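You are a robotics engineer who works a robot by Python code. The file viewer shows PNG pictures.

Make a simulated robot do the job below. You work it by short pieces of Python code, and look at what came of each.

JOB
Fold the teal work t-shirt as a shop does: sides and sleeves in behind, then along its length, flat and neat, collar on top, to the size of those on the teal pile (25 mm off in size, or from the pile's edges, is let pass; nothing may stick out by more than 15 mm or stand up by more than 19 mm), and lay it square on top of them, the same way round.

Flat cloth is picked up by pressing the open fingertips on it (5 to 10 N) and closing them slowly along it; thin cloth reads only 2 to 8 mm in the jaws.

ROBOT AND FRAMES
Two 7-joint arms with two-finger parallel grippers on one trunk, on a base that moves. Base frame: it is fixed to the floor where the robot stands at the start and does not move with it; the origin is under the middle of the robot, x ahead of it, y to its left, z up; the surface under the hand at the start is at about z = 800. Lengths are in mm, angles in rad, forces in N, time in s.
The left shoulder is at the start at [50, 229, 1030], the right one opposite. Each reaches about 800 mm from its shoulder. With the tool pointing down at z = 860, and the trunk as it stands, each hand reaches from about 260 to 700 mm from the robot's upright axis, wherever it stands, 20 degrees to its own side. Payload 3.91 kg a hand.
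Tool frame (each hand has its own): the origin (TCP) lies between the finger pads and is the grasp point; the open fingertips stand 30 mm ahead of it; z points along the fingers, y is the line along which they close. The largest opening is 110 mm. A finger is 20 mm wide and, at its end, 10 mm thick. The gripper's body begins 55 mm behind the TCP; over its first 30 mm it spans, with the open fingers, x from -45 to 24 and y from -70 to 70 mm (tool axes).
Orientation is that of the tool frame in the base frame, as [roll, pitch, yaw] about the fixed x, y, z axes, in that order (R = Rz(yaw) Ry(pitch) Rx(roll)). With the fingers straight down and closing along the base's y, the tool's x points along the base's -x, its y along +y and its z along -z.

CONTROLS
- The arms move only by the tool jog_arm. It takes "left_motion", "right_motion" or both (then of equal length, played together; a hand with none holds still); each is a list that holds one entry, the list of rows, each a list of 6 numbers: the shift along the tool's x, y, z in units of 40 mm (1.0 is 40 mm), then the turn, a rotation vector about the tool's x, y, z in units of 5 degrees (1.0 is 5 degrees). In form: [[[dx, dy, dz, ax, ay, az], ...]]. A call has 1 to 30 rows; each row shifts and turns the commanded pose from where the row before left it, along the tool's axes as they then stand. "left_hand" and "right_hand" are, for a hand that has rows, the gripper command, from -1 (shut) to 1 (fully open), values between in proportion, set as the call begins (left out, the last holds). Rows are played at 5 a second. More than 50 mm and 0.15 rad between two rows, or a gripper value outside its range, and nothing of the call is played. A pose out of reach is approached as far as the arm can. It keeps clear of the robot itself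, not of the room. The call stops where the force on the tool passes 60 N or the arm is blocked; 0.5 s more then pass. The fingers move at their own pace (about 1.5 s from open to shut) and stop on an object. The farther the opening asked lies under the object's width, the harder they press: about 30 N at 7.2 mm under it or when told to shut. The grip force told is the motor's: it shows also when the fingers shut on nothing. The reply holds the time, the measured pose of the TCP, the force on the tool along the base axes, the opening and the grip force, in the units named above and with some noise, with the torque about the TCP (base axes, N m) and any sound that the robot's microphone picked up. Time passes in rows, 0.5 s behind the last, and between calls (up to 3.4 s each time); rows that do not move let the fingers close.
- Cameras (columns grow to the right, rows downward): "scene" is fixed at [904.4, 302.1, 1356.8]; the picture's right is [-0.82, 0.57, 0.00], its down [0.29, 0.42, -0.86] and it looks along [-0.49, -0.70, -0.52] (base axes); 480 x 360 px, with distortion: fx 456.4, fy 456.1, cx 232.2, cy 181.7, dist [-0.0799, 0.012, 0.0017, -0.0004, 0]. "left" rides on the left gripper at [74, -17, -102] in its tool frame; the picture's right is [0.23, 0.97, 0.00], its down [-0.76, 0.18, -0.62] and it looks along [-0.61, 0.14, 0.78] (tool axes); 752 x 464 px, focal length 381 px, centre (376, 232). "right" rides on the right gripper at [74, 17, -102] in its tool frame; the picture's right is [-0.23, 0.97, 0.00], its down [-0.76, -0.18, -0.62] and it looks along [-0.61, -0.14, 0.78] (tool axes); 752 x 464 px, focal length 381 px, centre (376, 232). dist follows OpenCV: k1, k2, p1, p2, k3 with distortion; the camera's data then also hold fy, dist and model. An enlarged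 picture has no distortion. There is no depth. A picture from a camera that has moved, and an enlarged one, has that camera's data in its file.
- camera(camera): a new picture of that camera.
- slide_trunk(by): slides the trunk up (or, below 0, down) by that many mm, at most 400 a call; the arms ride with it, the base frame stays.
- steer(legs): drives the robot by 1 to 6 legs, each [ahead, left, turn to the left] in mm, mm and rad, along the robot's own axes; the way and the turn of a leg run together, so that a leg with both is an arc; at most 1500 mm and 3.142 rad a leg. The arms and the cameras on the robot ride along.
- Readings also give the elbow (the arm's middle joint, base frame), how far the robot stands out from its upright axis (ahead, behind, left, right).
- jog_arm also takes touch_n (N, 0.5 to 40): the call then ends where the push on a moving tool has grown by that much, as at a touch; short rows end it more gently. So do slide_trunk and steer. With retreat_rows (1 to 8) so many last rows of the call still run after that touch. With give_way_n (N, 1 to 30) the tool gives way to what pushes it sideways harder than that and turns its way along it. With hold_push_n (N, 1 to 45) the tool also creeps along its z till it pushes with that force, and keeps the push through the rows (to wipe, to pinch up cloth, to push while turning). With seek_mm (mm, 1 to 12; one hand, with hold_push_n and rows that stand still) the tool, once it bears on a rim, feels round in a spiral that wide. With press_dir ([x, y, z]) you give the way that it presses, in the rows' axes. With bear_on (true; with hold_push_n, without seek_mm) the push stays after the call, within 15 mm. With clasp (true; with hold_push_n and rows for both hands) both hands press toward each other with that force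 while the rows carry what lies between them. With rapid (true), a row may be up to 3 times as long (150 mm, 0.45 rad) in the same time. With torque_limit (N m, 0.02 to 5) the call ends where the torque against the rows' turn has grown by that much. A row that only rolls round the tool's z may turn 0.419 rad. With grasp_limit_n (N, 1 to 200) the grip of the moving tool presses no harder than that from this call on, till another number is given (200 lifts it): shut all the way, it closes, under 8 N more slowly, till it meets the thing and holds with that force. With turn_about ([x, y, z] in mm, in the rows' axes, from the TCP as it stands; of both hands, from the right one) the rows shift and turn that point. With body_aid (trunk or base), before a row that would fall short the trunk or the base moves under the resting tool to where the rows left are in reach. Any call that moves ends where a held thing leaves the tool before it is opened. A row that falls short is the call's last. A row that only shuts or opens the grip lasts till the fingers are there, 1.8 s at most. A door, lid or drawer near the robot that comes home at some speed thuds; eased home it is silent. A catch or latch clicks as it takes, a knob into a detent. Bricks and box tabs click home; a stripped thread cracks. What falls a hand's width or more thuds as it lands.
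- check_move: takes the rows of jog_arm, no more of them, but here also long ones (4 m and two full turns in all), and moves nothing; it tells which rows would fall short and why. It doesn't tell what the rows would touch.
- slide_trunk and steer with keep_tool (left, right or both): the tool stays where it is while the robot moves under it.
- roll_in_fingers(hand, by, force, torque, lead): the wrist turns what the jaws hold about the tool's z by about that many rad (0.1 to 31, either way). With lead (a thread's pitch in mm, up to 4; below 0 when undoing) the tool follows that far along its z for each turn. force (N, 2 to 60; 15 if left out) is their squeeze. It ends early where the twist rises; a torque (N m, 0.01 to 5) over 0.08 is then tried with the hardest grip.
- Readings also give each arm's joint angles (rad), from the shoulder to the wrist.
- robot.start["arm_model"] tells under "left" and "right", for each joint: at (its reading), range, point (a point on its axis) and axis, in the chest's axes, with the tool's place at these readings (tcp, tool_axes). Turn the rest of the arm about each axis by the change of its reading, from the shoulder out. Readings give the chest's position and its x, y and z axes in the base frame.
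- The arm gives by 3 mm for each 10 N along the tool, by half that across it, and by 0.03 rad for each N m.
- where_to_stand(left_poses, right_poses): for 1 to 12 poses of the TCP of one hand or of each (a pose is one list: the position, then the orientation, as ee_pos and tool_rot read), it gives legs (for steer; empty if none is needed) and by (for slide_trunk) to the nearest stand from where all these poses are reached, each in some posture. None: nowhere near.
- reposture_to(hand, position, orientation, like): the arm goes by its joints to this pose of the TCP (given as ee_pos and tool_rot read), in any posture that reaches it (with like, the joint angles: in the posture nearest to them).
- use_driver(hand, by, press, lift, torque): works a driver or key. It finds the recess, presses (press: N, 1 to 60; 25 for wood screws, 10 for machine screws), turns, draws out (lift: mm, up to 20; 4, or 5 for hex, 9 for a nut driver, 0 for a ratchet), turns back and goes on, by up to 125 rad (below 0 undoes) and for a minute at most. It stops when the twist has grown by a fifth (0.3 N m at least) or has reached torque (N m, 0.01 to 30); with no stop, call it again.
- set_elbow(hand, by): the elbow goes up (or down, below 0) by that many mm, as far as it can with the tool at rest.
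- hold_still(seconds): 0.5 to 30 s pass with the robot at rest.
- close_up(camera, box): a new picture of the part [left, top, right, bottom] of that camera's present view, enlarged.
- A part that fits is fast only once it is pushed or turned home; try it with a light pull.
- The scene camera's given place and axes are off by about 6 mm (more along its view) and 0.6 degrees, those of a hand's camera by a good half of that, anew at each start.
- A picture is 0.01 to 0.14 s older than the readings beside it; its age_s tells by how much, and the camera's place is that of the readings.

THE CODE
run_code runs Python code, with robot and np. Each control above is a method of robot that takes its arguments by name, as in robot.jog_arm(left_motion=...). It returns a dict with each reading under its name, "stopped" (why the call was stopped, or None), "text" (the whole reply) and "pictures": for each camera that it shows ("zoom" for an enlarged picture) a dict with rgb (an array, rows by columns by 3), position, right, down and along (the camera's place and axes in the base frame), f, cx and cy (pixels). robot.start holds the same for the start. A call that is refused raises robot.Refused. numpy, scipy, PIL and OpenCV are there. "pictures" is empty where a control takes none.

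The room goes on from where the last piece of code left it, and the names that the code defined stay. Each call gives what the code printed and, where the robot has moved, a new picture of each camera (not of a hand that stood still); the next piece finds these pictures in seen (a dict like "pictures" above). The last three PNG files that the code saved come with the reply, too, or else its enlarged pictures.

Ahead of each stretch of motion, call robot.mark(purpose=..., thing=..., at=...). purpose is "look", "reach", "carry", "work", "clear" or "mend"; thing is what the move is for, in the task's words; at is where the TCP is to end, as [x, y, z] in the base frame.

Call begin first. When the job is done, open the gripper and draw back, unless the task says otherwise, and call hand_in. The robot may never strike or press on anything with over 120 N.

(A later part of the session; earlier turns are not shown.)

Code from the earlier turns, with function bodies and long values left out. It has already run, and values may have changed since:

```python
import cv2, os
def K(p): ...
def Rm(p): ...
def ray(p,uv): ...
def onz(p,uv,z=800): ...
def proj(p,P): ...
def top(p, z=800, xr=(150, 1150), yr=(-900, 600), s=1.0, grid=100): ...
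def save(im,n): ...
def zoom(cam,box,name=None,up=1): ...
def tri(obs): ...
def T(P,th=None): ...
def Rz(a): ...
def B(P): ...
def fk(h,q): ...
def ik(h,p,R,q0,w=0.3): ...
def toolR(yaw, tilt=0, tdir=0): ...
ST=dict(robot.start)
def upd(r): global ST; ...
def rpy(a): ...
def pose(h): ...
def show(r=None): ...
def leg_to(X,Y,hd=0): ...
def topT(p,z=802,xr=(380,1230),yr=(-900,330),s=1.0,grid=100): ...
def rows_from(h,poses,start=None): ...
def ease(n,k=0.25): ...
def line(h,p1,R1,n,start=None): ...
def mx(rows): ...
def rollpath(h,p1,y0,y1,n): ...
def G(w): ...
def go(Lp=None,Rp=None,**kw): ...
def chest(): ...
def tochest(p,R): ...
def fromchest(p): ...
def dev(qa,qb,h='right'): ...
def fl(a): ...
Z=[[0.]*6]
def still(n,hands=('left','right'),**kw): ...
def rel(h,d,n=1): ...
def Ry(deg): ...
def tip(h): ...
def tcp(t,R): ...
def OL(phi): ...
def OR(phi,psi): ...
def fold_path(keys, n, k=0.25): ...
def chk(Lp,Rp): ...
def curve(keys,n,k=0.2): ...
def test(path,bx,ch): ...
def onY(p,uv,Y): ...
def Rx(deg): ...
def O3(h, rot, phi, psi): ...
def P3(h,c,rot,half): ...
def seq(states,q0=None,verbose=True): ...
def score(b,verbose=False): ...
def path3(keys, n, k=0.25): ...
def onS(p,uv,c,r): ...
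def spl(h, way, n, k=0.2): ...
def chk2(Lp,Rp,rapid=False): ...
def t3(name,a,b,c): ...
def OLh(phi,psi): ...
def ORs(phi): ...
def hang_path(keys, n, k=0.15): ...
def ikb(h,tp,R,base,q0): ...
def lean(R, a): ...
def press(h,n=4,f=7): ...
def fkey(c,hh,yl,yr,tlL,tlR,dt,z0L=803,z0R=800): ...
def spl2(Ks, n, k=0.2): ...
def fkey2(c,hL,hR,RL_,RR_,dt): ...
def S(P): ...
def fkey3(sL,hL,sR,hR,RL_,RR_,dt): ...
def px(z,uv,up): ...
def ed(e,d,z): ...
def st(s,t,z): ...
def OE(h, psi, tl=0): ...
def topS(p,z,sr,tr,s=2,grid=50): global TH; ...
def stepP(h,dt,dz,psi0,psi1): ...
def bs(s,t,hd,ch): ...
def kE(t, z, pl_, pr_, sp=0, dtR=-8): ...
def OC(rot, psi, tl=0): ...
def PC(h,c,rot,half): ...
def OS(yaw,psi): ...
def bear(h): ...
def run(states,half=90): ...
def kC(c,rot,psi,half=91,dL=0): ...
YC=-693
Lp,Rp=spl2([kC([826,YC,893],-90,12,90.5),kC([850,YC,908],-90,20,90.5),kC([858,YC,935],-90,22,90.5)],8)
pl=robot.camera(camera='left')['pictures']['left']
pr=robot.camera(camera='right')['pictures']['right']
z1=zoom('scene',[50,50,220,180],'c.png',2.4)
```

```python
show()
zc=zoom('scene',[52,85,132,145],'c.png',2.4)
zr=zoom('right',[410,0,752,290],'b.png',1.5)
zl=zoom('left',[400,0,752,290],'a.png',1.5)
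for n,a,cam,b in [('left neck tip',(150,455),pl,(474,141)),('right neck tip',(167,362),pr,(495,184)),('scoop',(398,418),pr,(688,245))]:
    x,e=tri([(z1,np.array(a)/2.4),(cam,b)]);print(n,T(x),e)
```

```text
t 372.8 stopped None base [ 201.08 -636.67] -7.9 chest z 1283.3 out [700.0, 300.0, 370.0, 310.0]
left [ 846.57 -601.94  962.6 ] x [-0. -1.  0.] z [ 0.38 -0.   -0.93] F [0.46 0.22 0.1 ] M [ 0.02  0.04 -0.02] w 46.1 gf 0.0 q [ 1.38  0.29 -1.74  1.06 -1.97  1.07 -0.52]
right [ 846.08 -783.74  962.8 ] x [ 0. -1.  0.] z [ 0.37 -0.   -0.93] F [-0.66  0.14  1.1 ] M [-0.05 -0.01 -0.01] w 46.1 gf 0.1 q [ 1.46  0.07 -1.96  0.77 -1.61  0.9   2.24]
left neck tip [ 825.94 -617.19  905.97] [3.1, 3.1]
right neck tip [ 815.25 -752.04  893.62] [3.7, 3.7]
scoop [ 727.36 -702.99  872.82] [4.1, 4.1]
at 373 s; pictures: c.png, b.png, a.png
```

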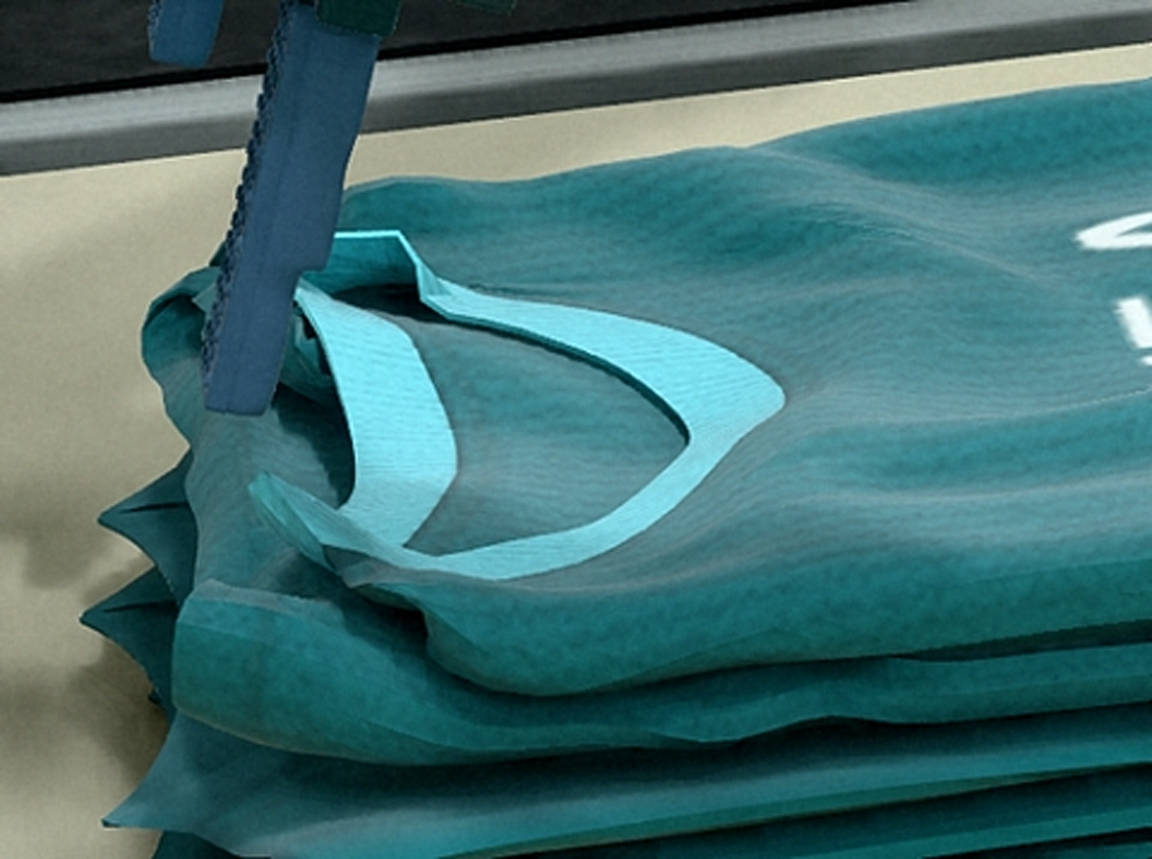

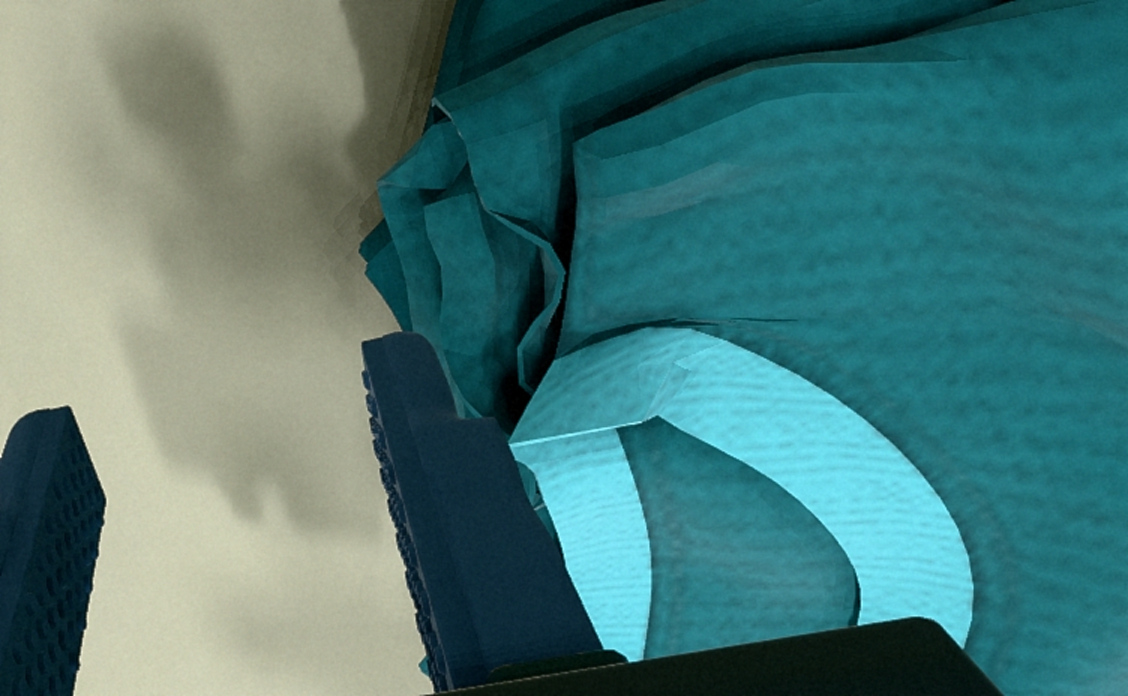

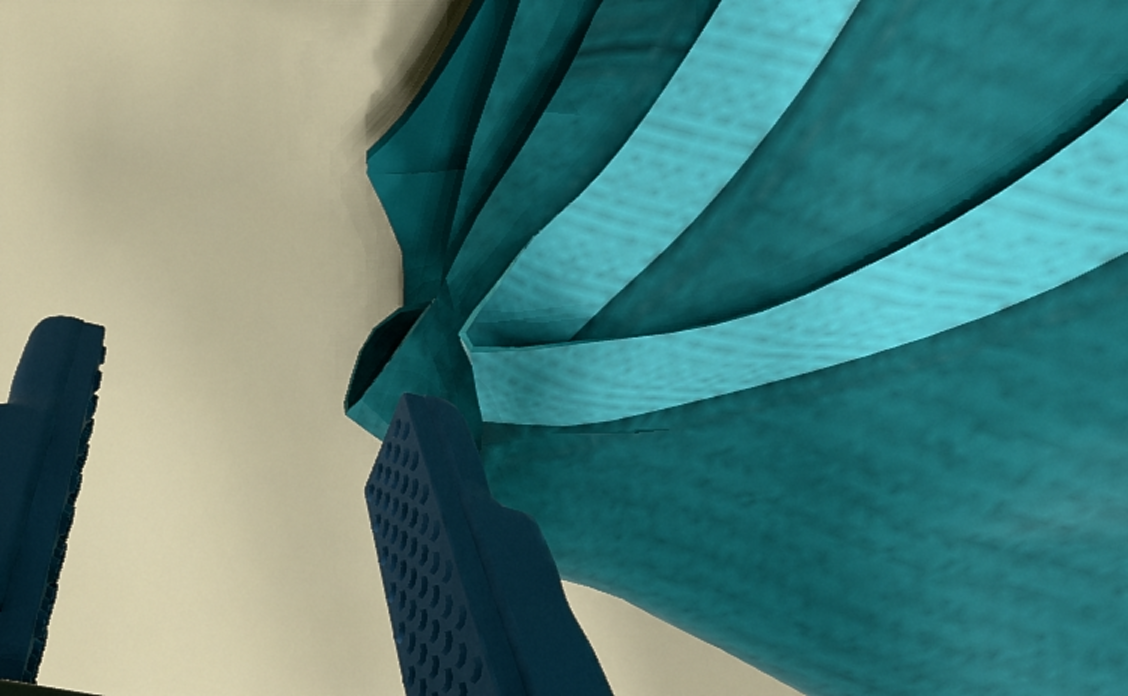

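```python
robot.mark(purpose='look',thing='flatness of the folded teal t-shirt on the pile',at=fl(B([660,-805,1110])))
def views(h):
    p=robot.camera(camera=h)['pictures'][h]
    zz=[zoom(h,b) for b in ([0,0,376,232],[188,0,564,232],[376,0,752,232],[0,116,376,348],[376,116,752,348])]
    return p,zz
Lp,Rp=spl2([((np.array([835,-596,985.]),OC(-90,16)),(np.array([835,-788,985.]),OC(-90,16))),((np.array([745,-575,1070.]),OC(-90,0)),(np.array([745,-805,1070.]),OC(-90,0)))],8)
if chk2(Lp,Rp): go(Lp,Rp,left_hand=G(20),right_hand=G(20))
VA=views('right');LA=robot.camera(camera='left')['pictures']['left']
Lp,Rp=spl2([((np.array([665,-565,1078.]),OC(-90,0)),(np.array([665,-805,1078.]),OC(-90,0)))],5)
if chk2(Lp,Rp): go(Lp,Rp)
VB=views('right')
save(np.hstack([topT(VA[0],885,(460,900),(-880,-510),2,50),topT(VB[0],885,(460,900),(-880,-510),2,50)]),'a.png')
z1=zoom('scene',[50,60,210,180],'c.png',2.4)
```

```text
[(27.0, 0.058), (26.7, 0.058)] every row is in reach
t 374.9 stopped None base [ 201.08 -636.67] -7.9 chest z 1285.6 out [620.0, 300.0, 420.0, 380.0]
left [ 745.07 -575.27 1100.  ] x [-0. -1. -0.] z [-0.    0.01 -1.  ] F [0.46 0.22 0.3 ] M [0.03 0.04 0.  ] w 20.1 gf 0.0 q [ 1.6   0.49 -1.6   1.41 -1.54  1.56 -0.52]
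right [ 744.1  -804.82 1099.4 ] x [-0.01 -1.   -0.  ] z [ 0.  0. -1.] F [-0.39 -0.1   0.9 ] M [-0.03 -0.04  0.  ] w 20.1 gf 0.0 q [ 1.76  0.3  -1.88  1.19 -1.31  1.4   2.28]
[(18.9, 0.001), (18.5, 0.002)] every row is in reach
t 376.4 stopped None base [ 201.08 -636.67] -7.9 chest z 1285.6 out [540.0, 300.0, 460.0, 430.0]
left [ 664.54 -565.24 1107.9 ] x [-0. -1.  0.] z [ 0. -0. -1.] F [0.58 0.15 0.5 ] M [0.05 0.05 0.  ] w 20.1 gf 0.1 q [ 1.61  0.64 -1.58  1.8  -1.54  1.57 -0.28]
right [ 664.6  -805.48 1106.9 ] x [ 0. -1. -0.] z [ 0.  0. -1.] F [-0.77 -0.2   1.1 ] M [-0.01 -0.08  0.  ] w 20.1 gf 0.1 q [ 1.84  0.49 -1.89  1.63 -1.35  1.36  2.52]
at 376 s; pictures: scene, right, left, a.png, c.png
```

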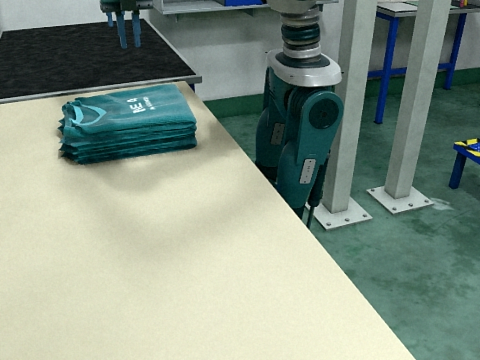

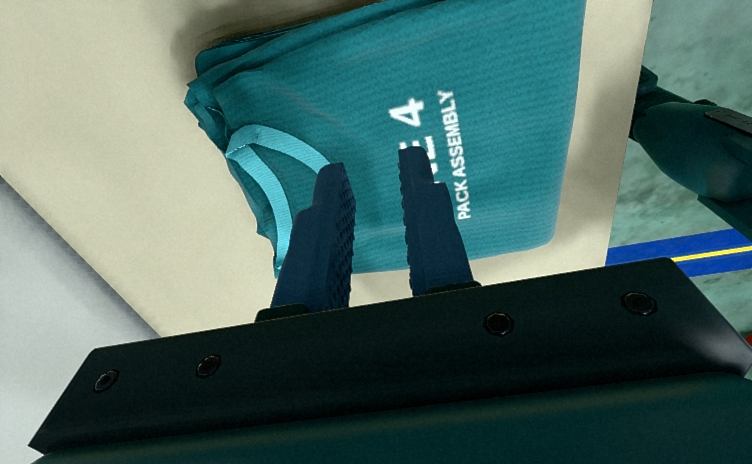

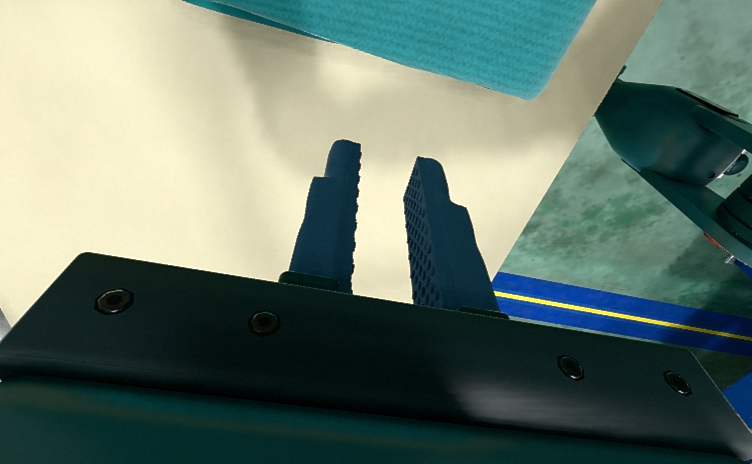

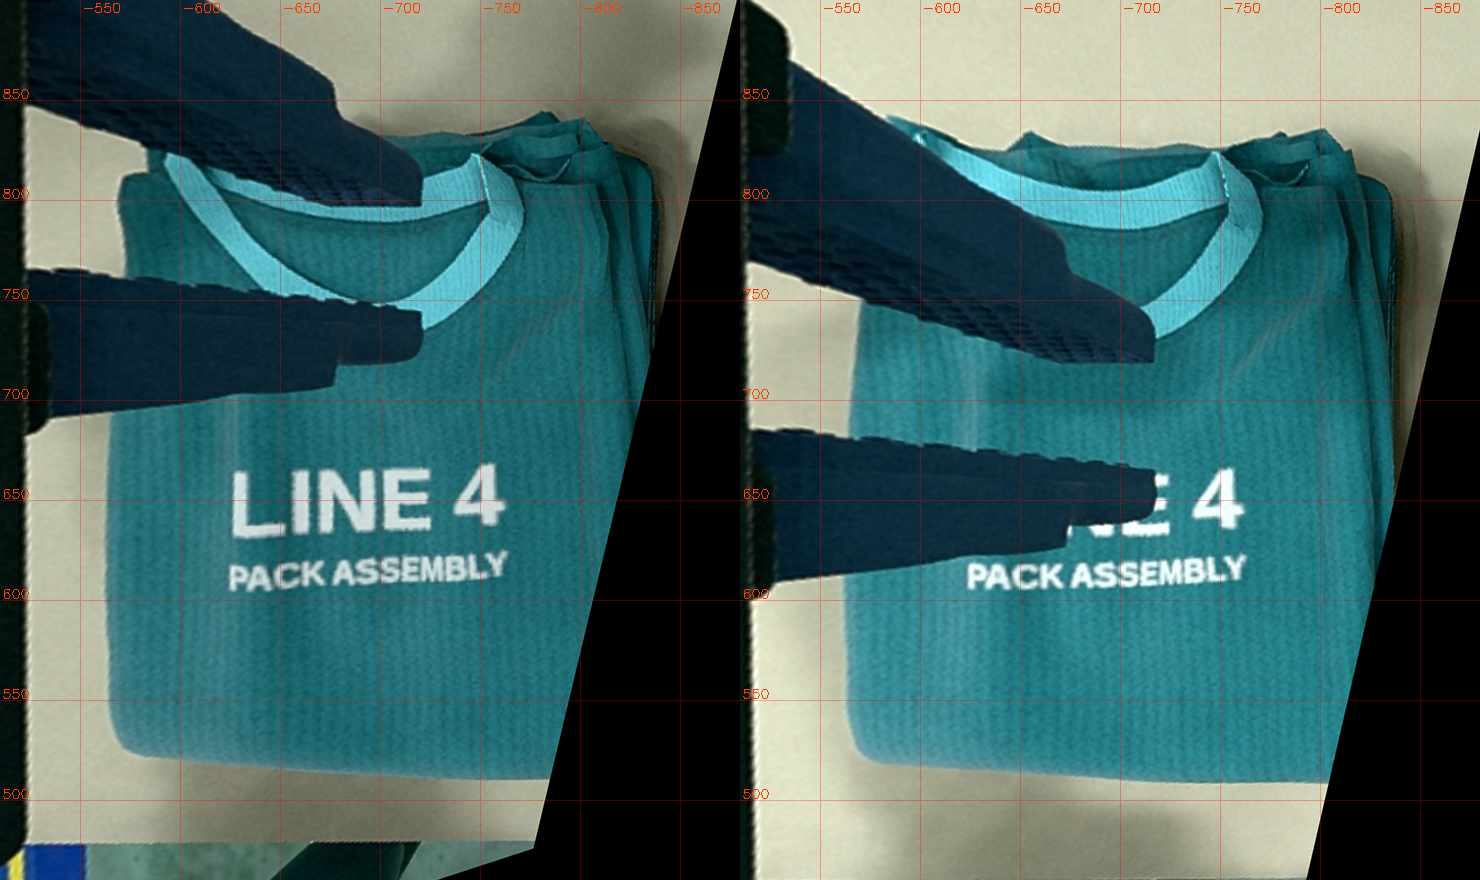

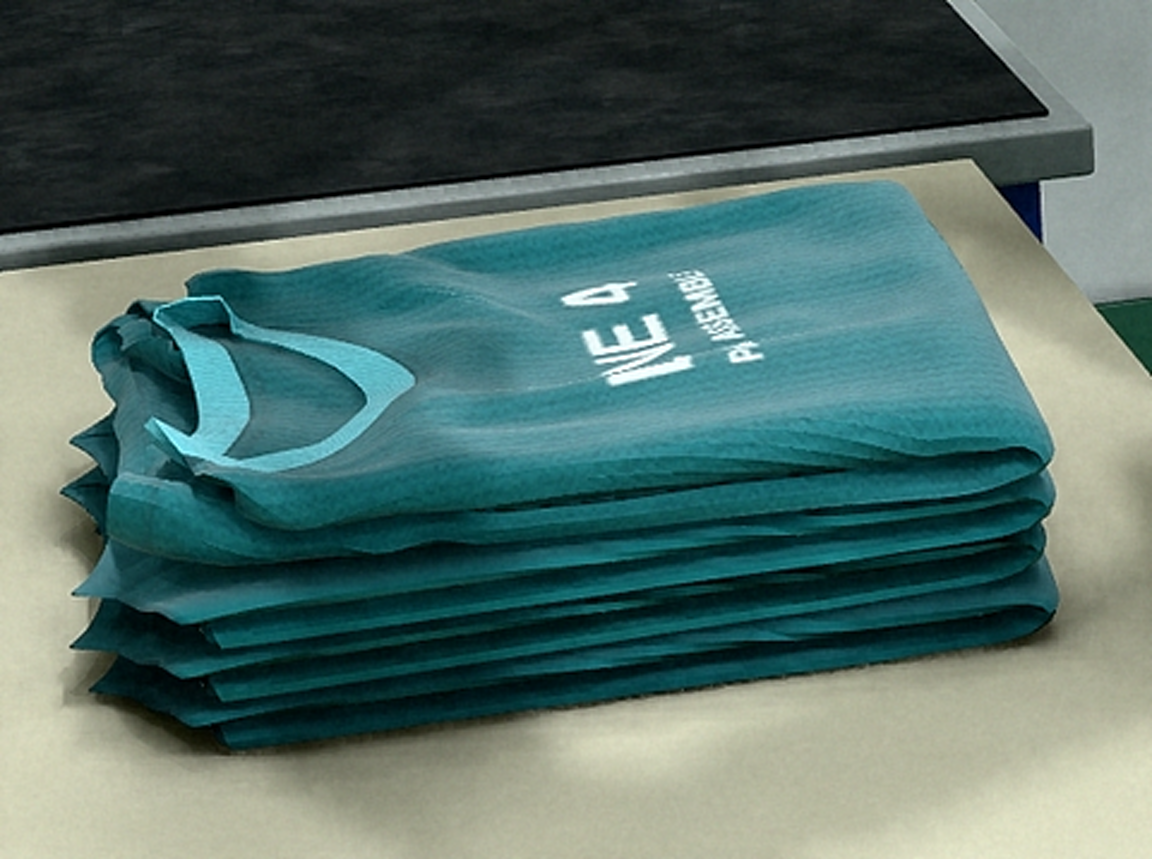

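```python
def ortho(V,z,xr,yr,s):
    # best available picture (zooms first) for each ground point, with the gripper masked
    p,zz=V
    xs=xr[1]-np.arange(int((xr[1]-xr[0])*s))/s;ys=yr[1]-np.arange(int((yr[1]-yr[0])*s))/s
    X,Y=np.meshgrid(xs,ys,indexing='ij');P=B(np.c_[X.ravel(),Y.ravel(),np.full(X.size,z)])
    out=np.zeros(X.shape,np.float32);best=np.full(X.shape,-1.)
    for q in zz:
        uv=proj(q,P).astype(np.float32);u=uv[:,0].reshape(X.shape);v=uv[:,1].reshape(X.shape);H,W=q['rgb'].shape[:2]
        m=np.minimum(np.minimum(u,W-1-u),np.minimum(v,H-1-v))
        if 'g' not in q:
            g=np.log(q['rgb'][...,1].astype(np.float32)+8);q['g']=cv2.GaussianBlur(g,(0,0),1.0)-cv2.GaussianBlur(g,(0,0),7)
        im=cv2.remap(q['g'],u,v,cv2.INTER_LINEAR);k=m>best;out[k]=im[k];best[k]=m[k]
    uv=proj(p,P).astype(np.float32)
    if 'm' not in p:
        mk=np.ones(p['rgb'].shape[:2],np.uint8)
        cv2.fillPoly(mk,[np.array(a) for a in ([[318,158],[348,158],[360,215],[355,312],[255,320]],[[395,143],[428,143],[455,185],[480,290],[405,300]],[[20,464],[85,345],[670,250],[752,350],[752,464]])],0);p['m']=mk
    ok=cv2.remap(p['m'],uv[:,0].reshape(X.shape),uv[:,1].reshape(X.shape),cv2.INTER_NEAREST)>0
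    return out,ok&(best>=0)
def hmap(V1,V2,xr=(490,865),yr=(-845,-540),zs=np.arange(845,925,1.5),s=1.5,sg=5):
    C=[]
    for z in zs:
        a,ma=ortho(V1,z,xr,yr,s);b,mb=ortho(V2,z,xr,yr,s);m=(ma&mb).astype(np.float32)
        f=lambda x:cv2.GaussianBlur(x*m,(0,0),sg*s)
        c=f(a*b)/np.sqrt(f(a*a)*f(b*b)+1e-12);c[m==0]=-1;C.append(c)
    C=np.array(C);return zs[C.argmax(0)],C.max(0)
def showH(H,C,xr=(490,865),yr=(-845,-540),s=1.5,lo=860,hi=915,thr=0.45,name='a.png'):
    im=cv2.applyColorMap(np.clip((H-lo)/(hi-lo)*255,0,255).astype(np.uint8),cv2.COLORMAP_JET)[...,::-1].copy();im[C<thr]=40
    im=cv2.resize(im,None,fx=2,fy=2,interpolation=cv2.INTER_NEAREST)
    for x in range(500,860,20):
        for y in range(-830,-545,20):
            i,j=int((xr[1]-x)*s),int((yr[1]-y)*s)
            if C[i,j]>thr: cv2.putText(im,'%d'%(H[i,j]-800),(2*j-10,2*i+5),0,0.45,(0,0,0),1)
    for x in range(500,860,40): cv2.putText(im,str(x),(0,int((xr[1]-x)*s*2)+4),0,0.4,(255,255,255),1)
    for y in range(-830,-545,40): cv2.putText(im,str(y),(int((yr[1]-y)*s*2)-18,12),0,0.4,(255,255,255),1)
    save(im,name)
H,C=hmap(VA,VB);showH(H,C)
print(np.percentile(H[C>0.55],[5,25,50,75,95,99]))
```

```text
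[851.  873.5 878.  882.5 890.  917. ]
at 376 s; pictures: a.png
```

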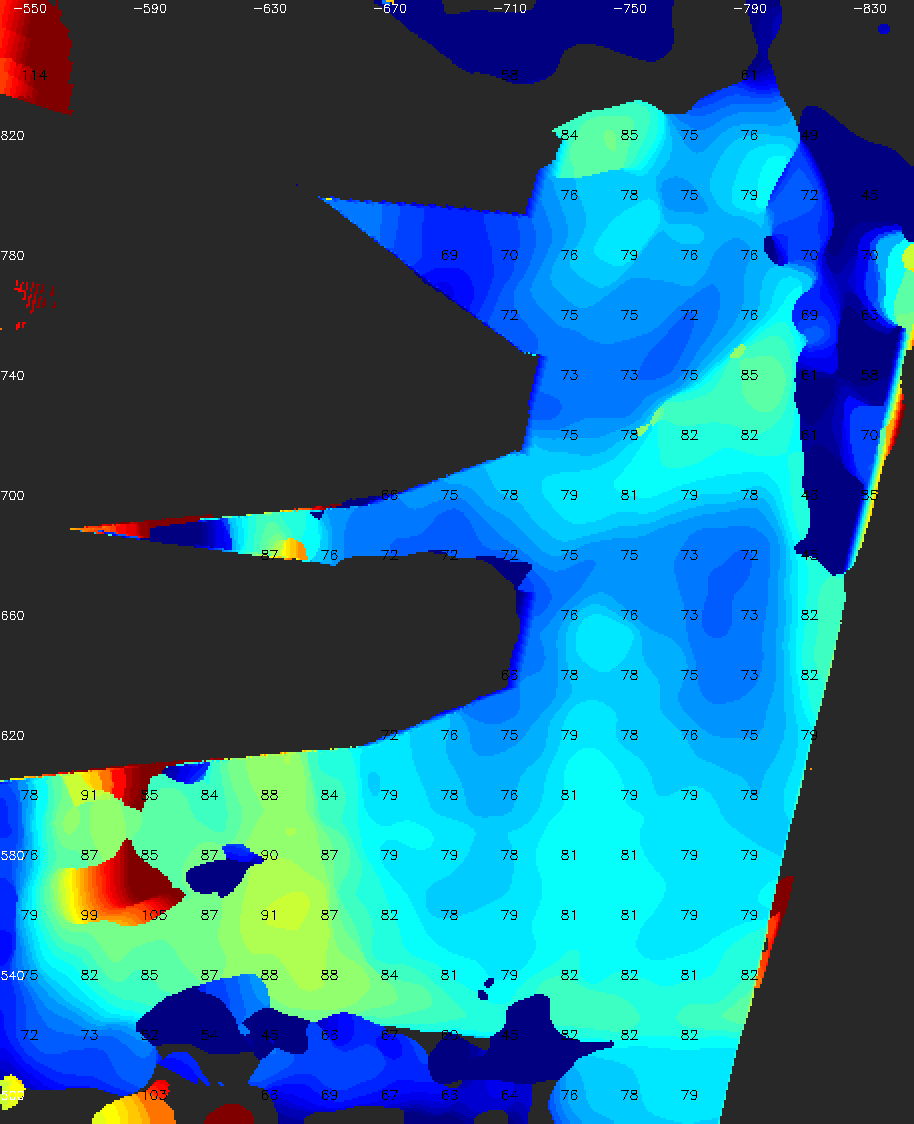

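```python
robot.mark(purpose='work',thing='collar and shoulders of the folded teal t-shirt',at=fl(B([822,-777,903])))
Rk=OC(-90,14)
Lp,Rp=spl2([((np.array([785,-592,960.]),OC(-90,11)),(np.array([780,-775,960.]),OC(-90,11))),((np.array([806,-598,905.]),Rk),(np.array([801,-770,900.]),Rk)),((np.array([807,-598,884.]),Rk),(np.array([802,-770,880.]),Rk))],14)
if chk2(Lp,Rp): go(Lp,Rp,left_hand=G(2),right_hand=G(2))
z1=zoom('scene',[50,60,210,180],'c.png',2.4)
```

```text
[(22.4, 0.024), (22.2, 0.023)] every row is in reach
t 379.5 stopped None base [ 201.08 -636.67] -7.9 chest z 1285.6 out [650.0, 300.0, 370.0, 310.0]
left [ 800.08 -597.62  913.2 ] x [-0. -1. -0.] z [ 0.24  0.   -0.97] F [0.63 0.37 0.7 ] M [ 0.    0.07 -0.01] w 0.0 gf 23.1 q [ 1.29  0.32 -1.73  1.1  -1.93  1.1  -0.51]
right [ 794.64 -769.96  909.9 ] x [ 0.01 -1.    0.  ] z [ 0.24  0.   -0.97] F [-0.56  0.16  0.9 ] M [-0.05 -0.03  0.  ] w 0.0 gf 22.7 q [ 1.38  0.09 -1.98  0.86 -1.61  0.94  2.3 ]
at 380 s; pictures: scene, right, left, c.png
```

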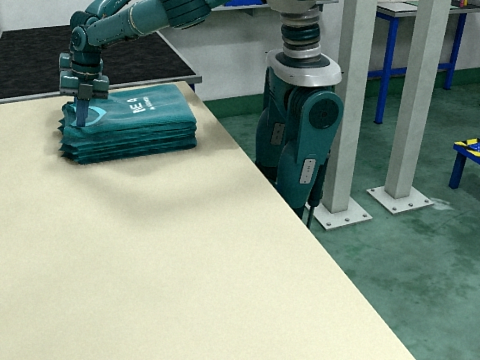

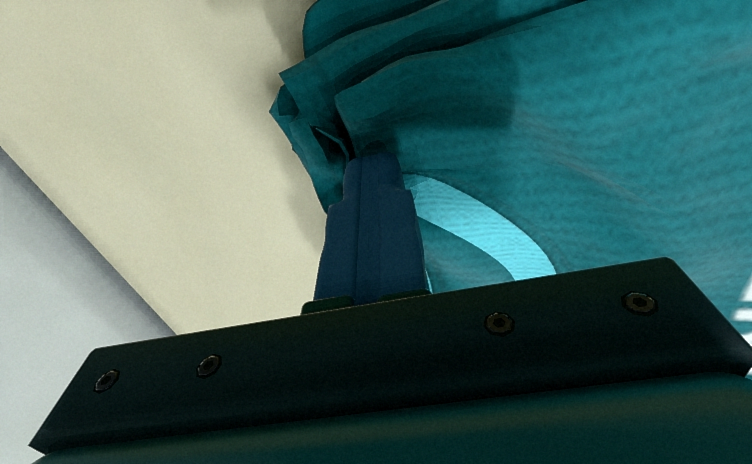

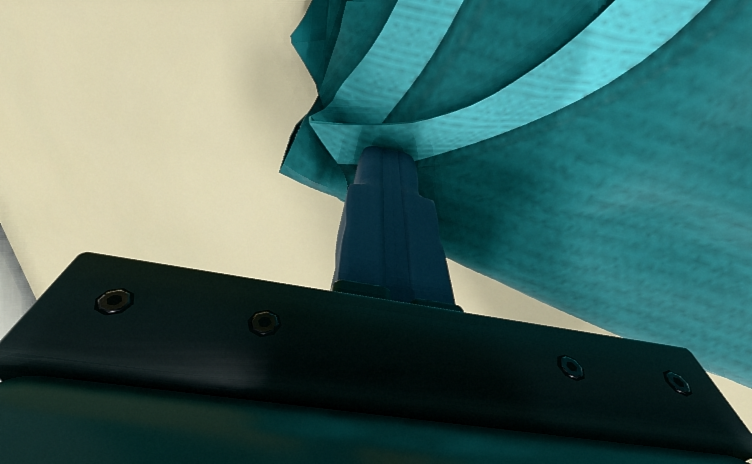

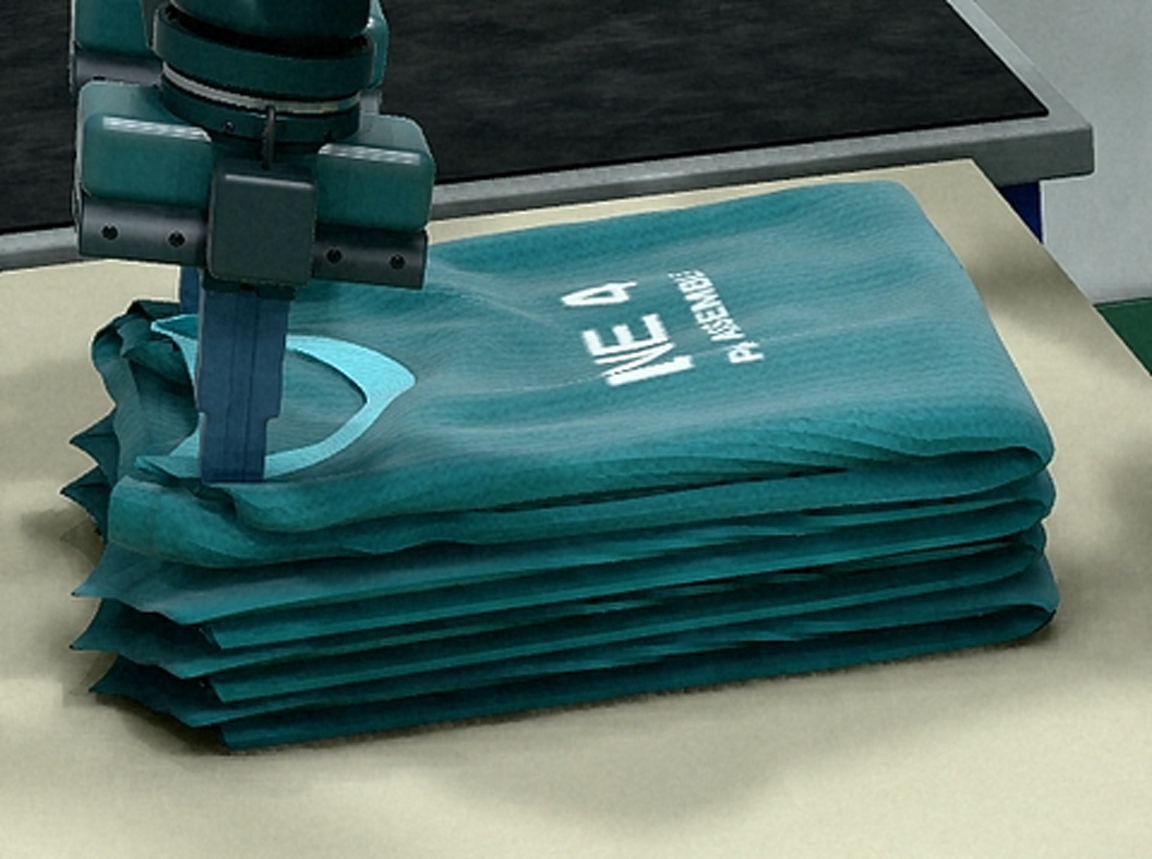

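```python
press('left',4,3.5);press('right',4,3.5)
print(tip('left'),tip('right'))
upd(robot.jog_arm(left_motion=[rel('left',[10,2,0],4)],right_motion=[rel('right',[14,-5,0],4)]));show()
print(tip('left'),tip('right'))
z1=zoom('scene',[50,60,210,180],'c.png',2.4)
```

```text
t 380.7 stopped None base [ 201.08 -636.67] -7.9 chest z 1285.6 out [650.0, 300.0, 370.0, 320.0]
left [ 799.69 -597.72  908.4 ] x [-0. -1. -0.] z [ 0.24  0.   -0.97] F [0.51 0.44 0.7 ] M [ 0.01  0.05 -0.01] w 0.0 gf 23.4 q [ 1.28  0.31 -1.74  1.09 -1.93  1.1  -0.52]
right [ 794.5  -769.79  910.1 ] x [ 0.01 -1.    0.  ] z [ 0.24  0.   -0.97] F [-0.75  0.11  1.  ] M [-0.05 -0.05 -0.01] w 0.0 gf 22.3 q [ 1.38  0.09 -1.98  0.86 -1.61  0.94  2.31]
t 381.9 stopped None base [ 201.08 -636.67] -7.9 chest z 1285.6 out [650.0, 300.0, 370.0, 310.0]
left [ 799.86 -597.58  908.6 ] x [-0. -1. -0.] z [ 0.24  0.   -0.97] F [0.51 0.44 0.6 ] M [ 0.01  0.05 -0.02] w 0.0 gf 23.8 q [ 1.28  0.31 -1.74  1.09 -1.94  1.1  -0.52]
right [ 794.52 -770.3   907.  ] x [ 0.01 -1.    0.  ] z [ 0.24  0.   -0.97] F [-0.56  0.16  1.2 ] M [-0.07 -0.03  0.  ] w 0.0 gf 23.2 q [ 1.38  0.09 -1.98  0.85 -1.61  0.94  2.3 ]
[ 807.12 -597.49  879.49] [ 801.73 -770.26  877.88]
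t 383.1 stopped None base [ 201.08 -636.67] -7.9 chest z 1285.6 out [670.0, 300.0, 370.0, 300.0]
left [ 810.24 -595.39  908.9 ] x [ 0. -1. -0.] z [ 0.24  0.   -0.97] F [0.46 0.22 0.4 ] M [ 0.04  0.06 -0.02] w 0.0 gf 23.5 q [ 1.28  0.29 -1.73  1.03 -1.92  1.09 -0.56]
right [ 808.3  -774.77  906.9 ] x [ 0.01 -1.    0.  ] z [ 0.24  0.   -0.97] F [-0.46 -0.22  1.2 ] M [-0.02 -0.01  0.01] w 0.0 gf 22.8 q [ 1.35  0.04 -1.95  0.73 -1.58  0.95  2.21]
[ 817.51 -595.29  879.79] [ 815.44 -774.73  877.76]
at 383 s; pictures: scene, right, left, c.png
```

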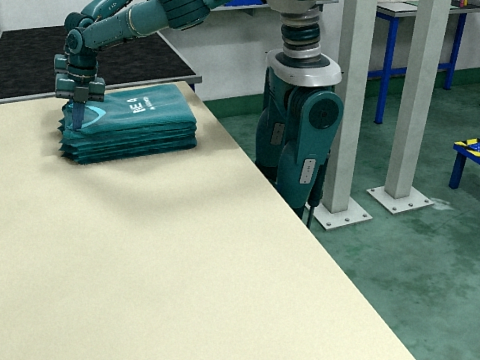

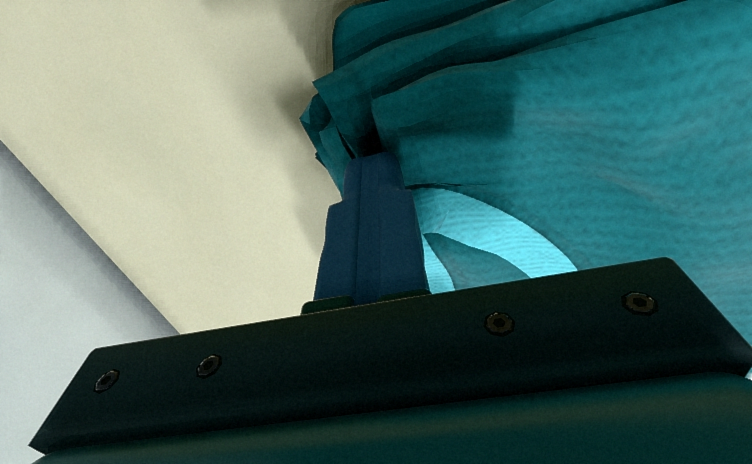

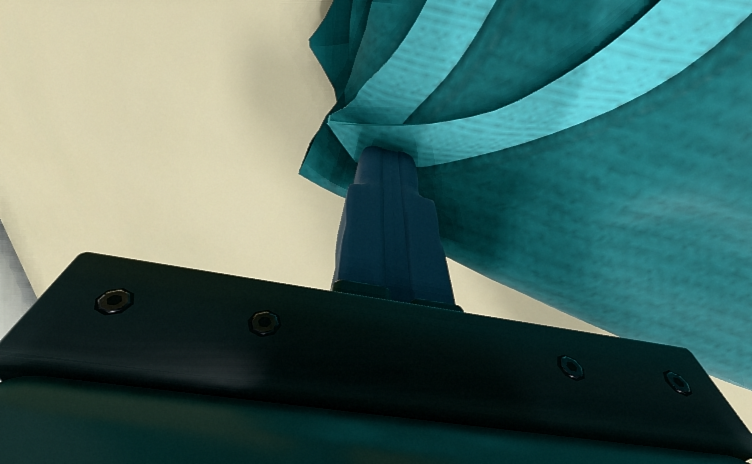

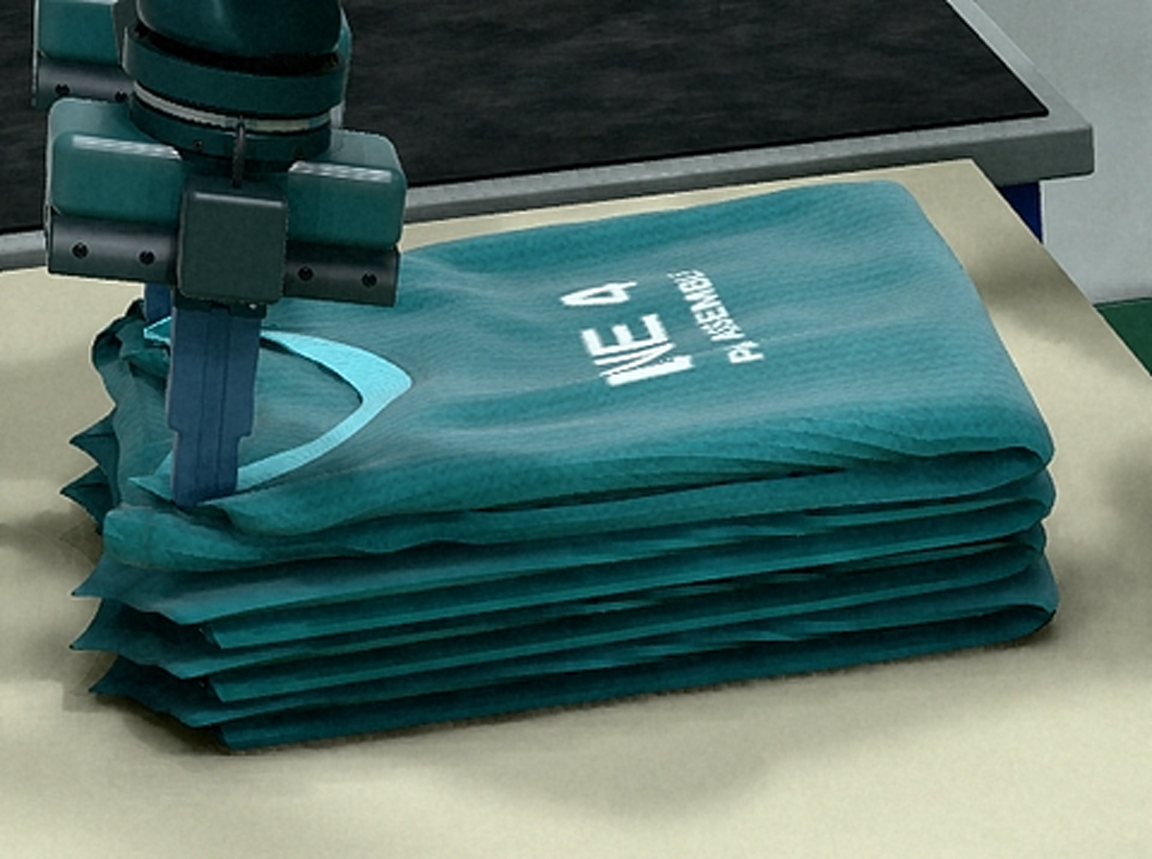

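```python
pl=seen['left'];pr=seen['right']
save(np.hstack([topT(pl,878,(700,880),(-700,-540),4,20),topT(pr,876,(700,880),(-850,-690),4,20)]),'a.png')
x,e=tri([(z1,np.array((129,478))/2.4),(pl,(328,122))]);print('left tip',T(x),e)
x,e=tri([(z1,np.array((106,520))/2.4),(pl,(299,175))]);print('left hem corner',T(x),e)
```

```text
left tip [ 835.63 -612.84  887.89] [2.6, 2.6]
left hem corner [ 844.97 -585.9   884.72] [2.5, 2.5]
at 383 s; pictures: a.png
```

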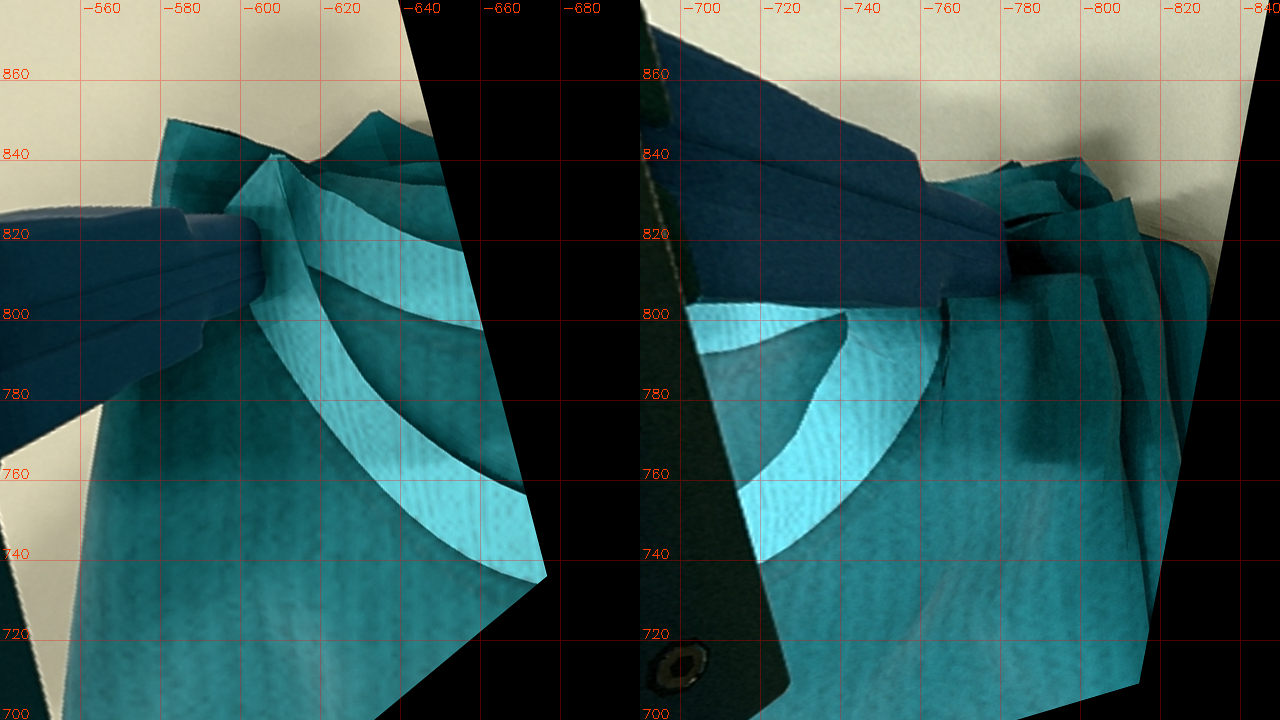

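```python
Rp=spl('right',[([810,-774,886],Rk),([800,-772,884],Rk),([799,-772,871],Rk)],6)
Lp=line('left',*tcp([816,-596,874],Rk),6)
go(Lp,Rp)
for h in ('left','right'):
    for i in range(3):
        R=pose(h)[1]
        upd(robot.jog_arm(**{h+'_motion':[Z*3]},hold_push_n=4.5,press_dir=fl(R.T@np.array([0,0,-1.]))))
        print(h,tip(h),ST[h+'_force'])
        if ST[h+'_force'][2]>3: break
```

```text
t 384.8 stopped None base [ 201.08 -636.67] -7.9 chest z 1285.6 out [650.0, 300.0, 360.0, 320.0]
left [ 808.43 -596.38  902.7 ] x [ 0. -1.  0.] z [ 0.24 -0.   -0.97] F [0.29 0.49 0.9 ] M [ 0.03  0.02 -0.01] w 0.0 gf 24.3 q [ 1.27  0.29 -1.73  1.02 -1.92  1.08 -0.56]
right [ 791.63 -771.88  899.8 ] x [-0. -1.  0.] z [ 0.25 -0.   -0.97] F [-0.82 -0.01  1.  ] M [-0.06 -0.08  0.  ] w 0.0 gf 23.0 q [ 1.37  0.09 -1.99  0.87 -1.64  0.92  2.33]
left [ 816.22 -596.37  870.38] [0.7, 0.4, 1.5]
left [ 816.1  -596.71  868.68] [0.7, 0.4, 2.5]
left [ 815.88 -596.66  867.68] [0.8, 0.5, 3.4]
right [ 798.91 -772.43  868.64] [-0.3, 0.1, 1.4]
right [ 799.54 -772.47  866.84] [-0.9, 0.3, 2.4]
right [ 799.73 -772.42  865.64] [-0.3, 0.1, 3.9]
at 390 s; pictures: scene, right, left
```

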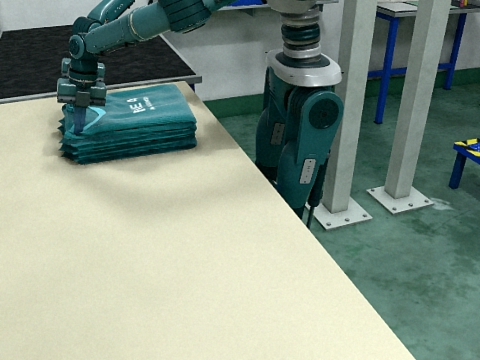

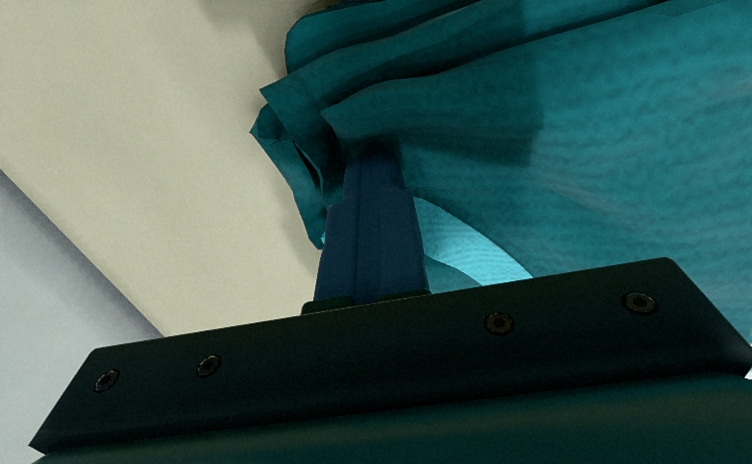

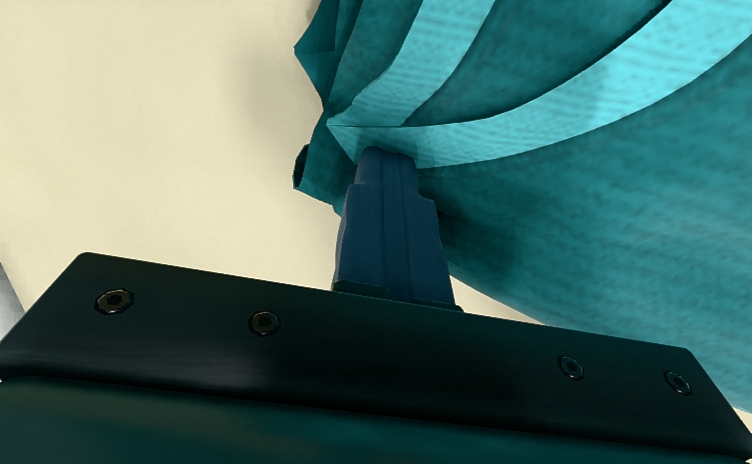

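```python
upd(robot.jog_arm(left_motion=[rel('left',[7,2,-1],4)],right_motion=[rel('right',[15,-5,-1],4)]));show()
print(tip('left'),tip('right'))
z1=zoom('scene',[50,60,210,180],'c.png',2.4)
pl=robot.camera(camera='left')['pictures']['left'];pr=robot.camera(camera='right')['pictures']['right']
save(np.hstack([topT(pl,872,(700,880),(-700,-540),4,20),topT(pr,872,(700,880),(-850,-690),4,20)]),'a.png')
```

```text
t 391.6 stopped None base [ 200.98 -636.7 ] -7.9 chest z 1285.3 out [660.0, 300.0, 360.0, 300.0]
left [ 813.85 -594.96  895.9 ] x [-0.   -1.    0.01] z [ 0.24 -0.01 -0.97] F [-1.86 -0.38  4.6 ] M [-0.01  0.12 -0.02] w 0.0 gf 23.2 q [ 1.25  0.27 -1.72  0.96 -1.9   1.06 -0.61]
right [ 805.84 -776.03  893.1 ] x [-0. -1.  0.] z [ 0.25 -0.   -0.97] F [-2.02  0.61  3.7 ] M [-0.05  0.02 -0.01] w 0.0 gf 22.8 q [ 1.32  0.04 -1.96  0.7  -1.59  0.93  2.21]
[ 820.97 -595.19  866.76] [ 813.19 -776.04  864.01]
at 392 s; pictures: scene, right, left, c.png, a.png
```

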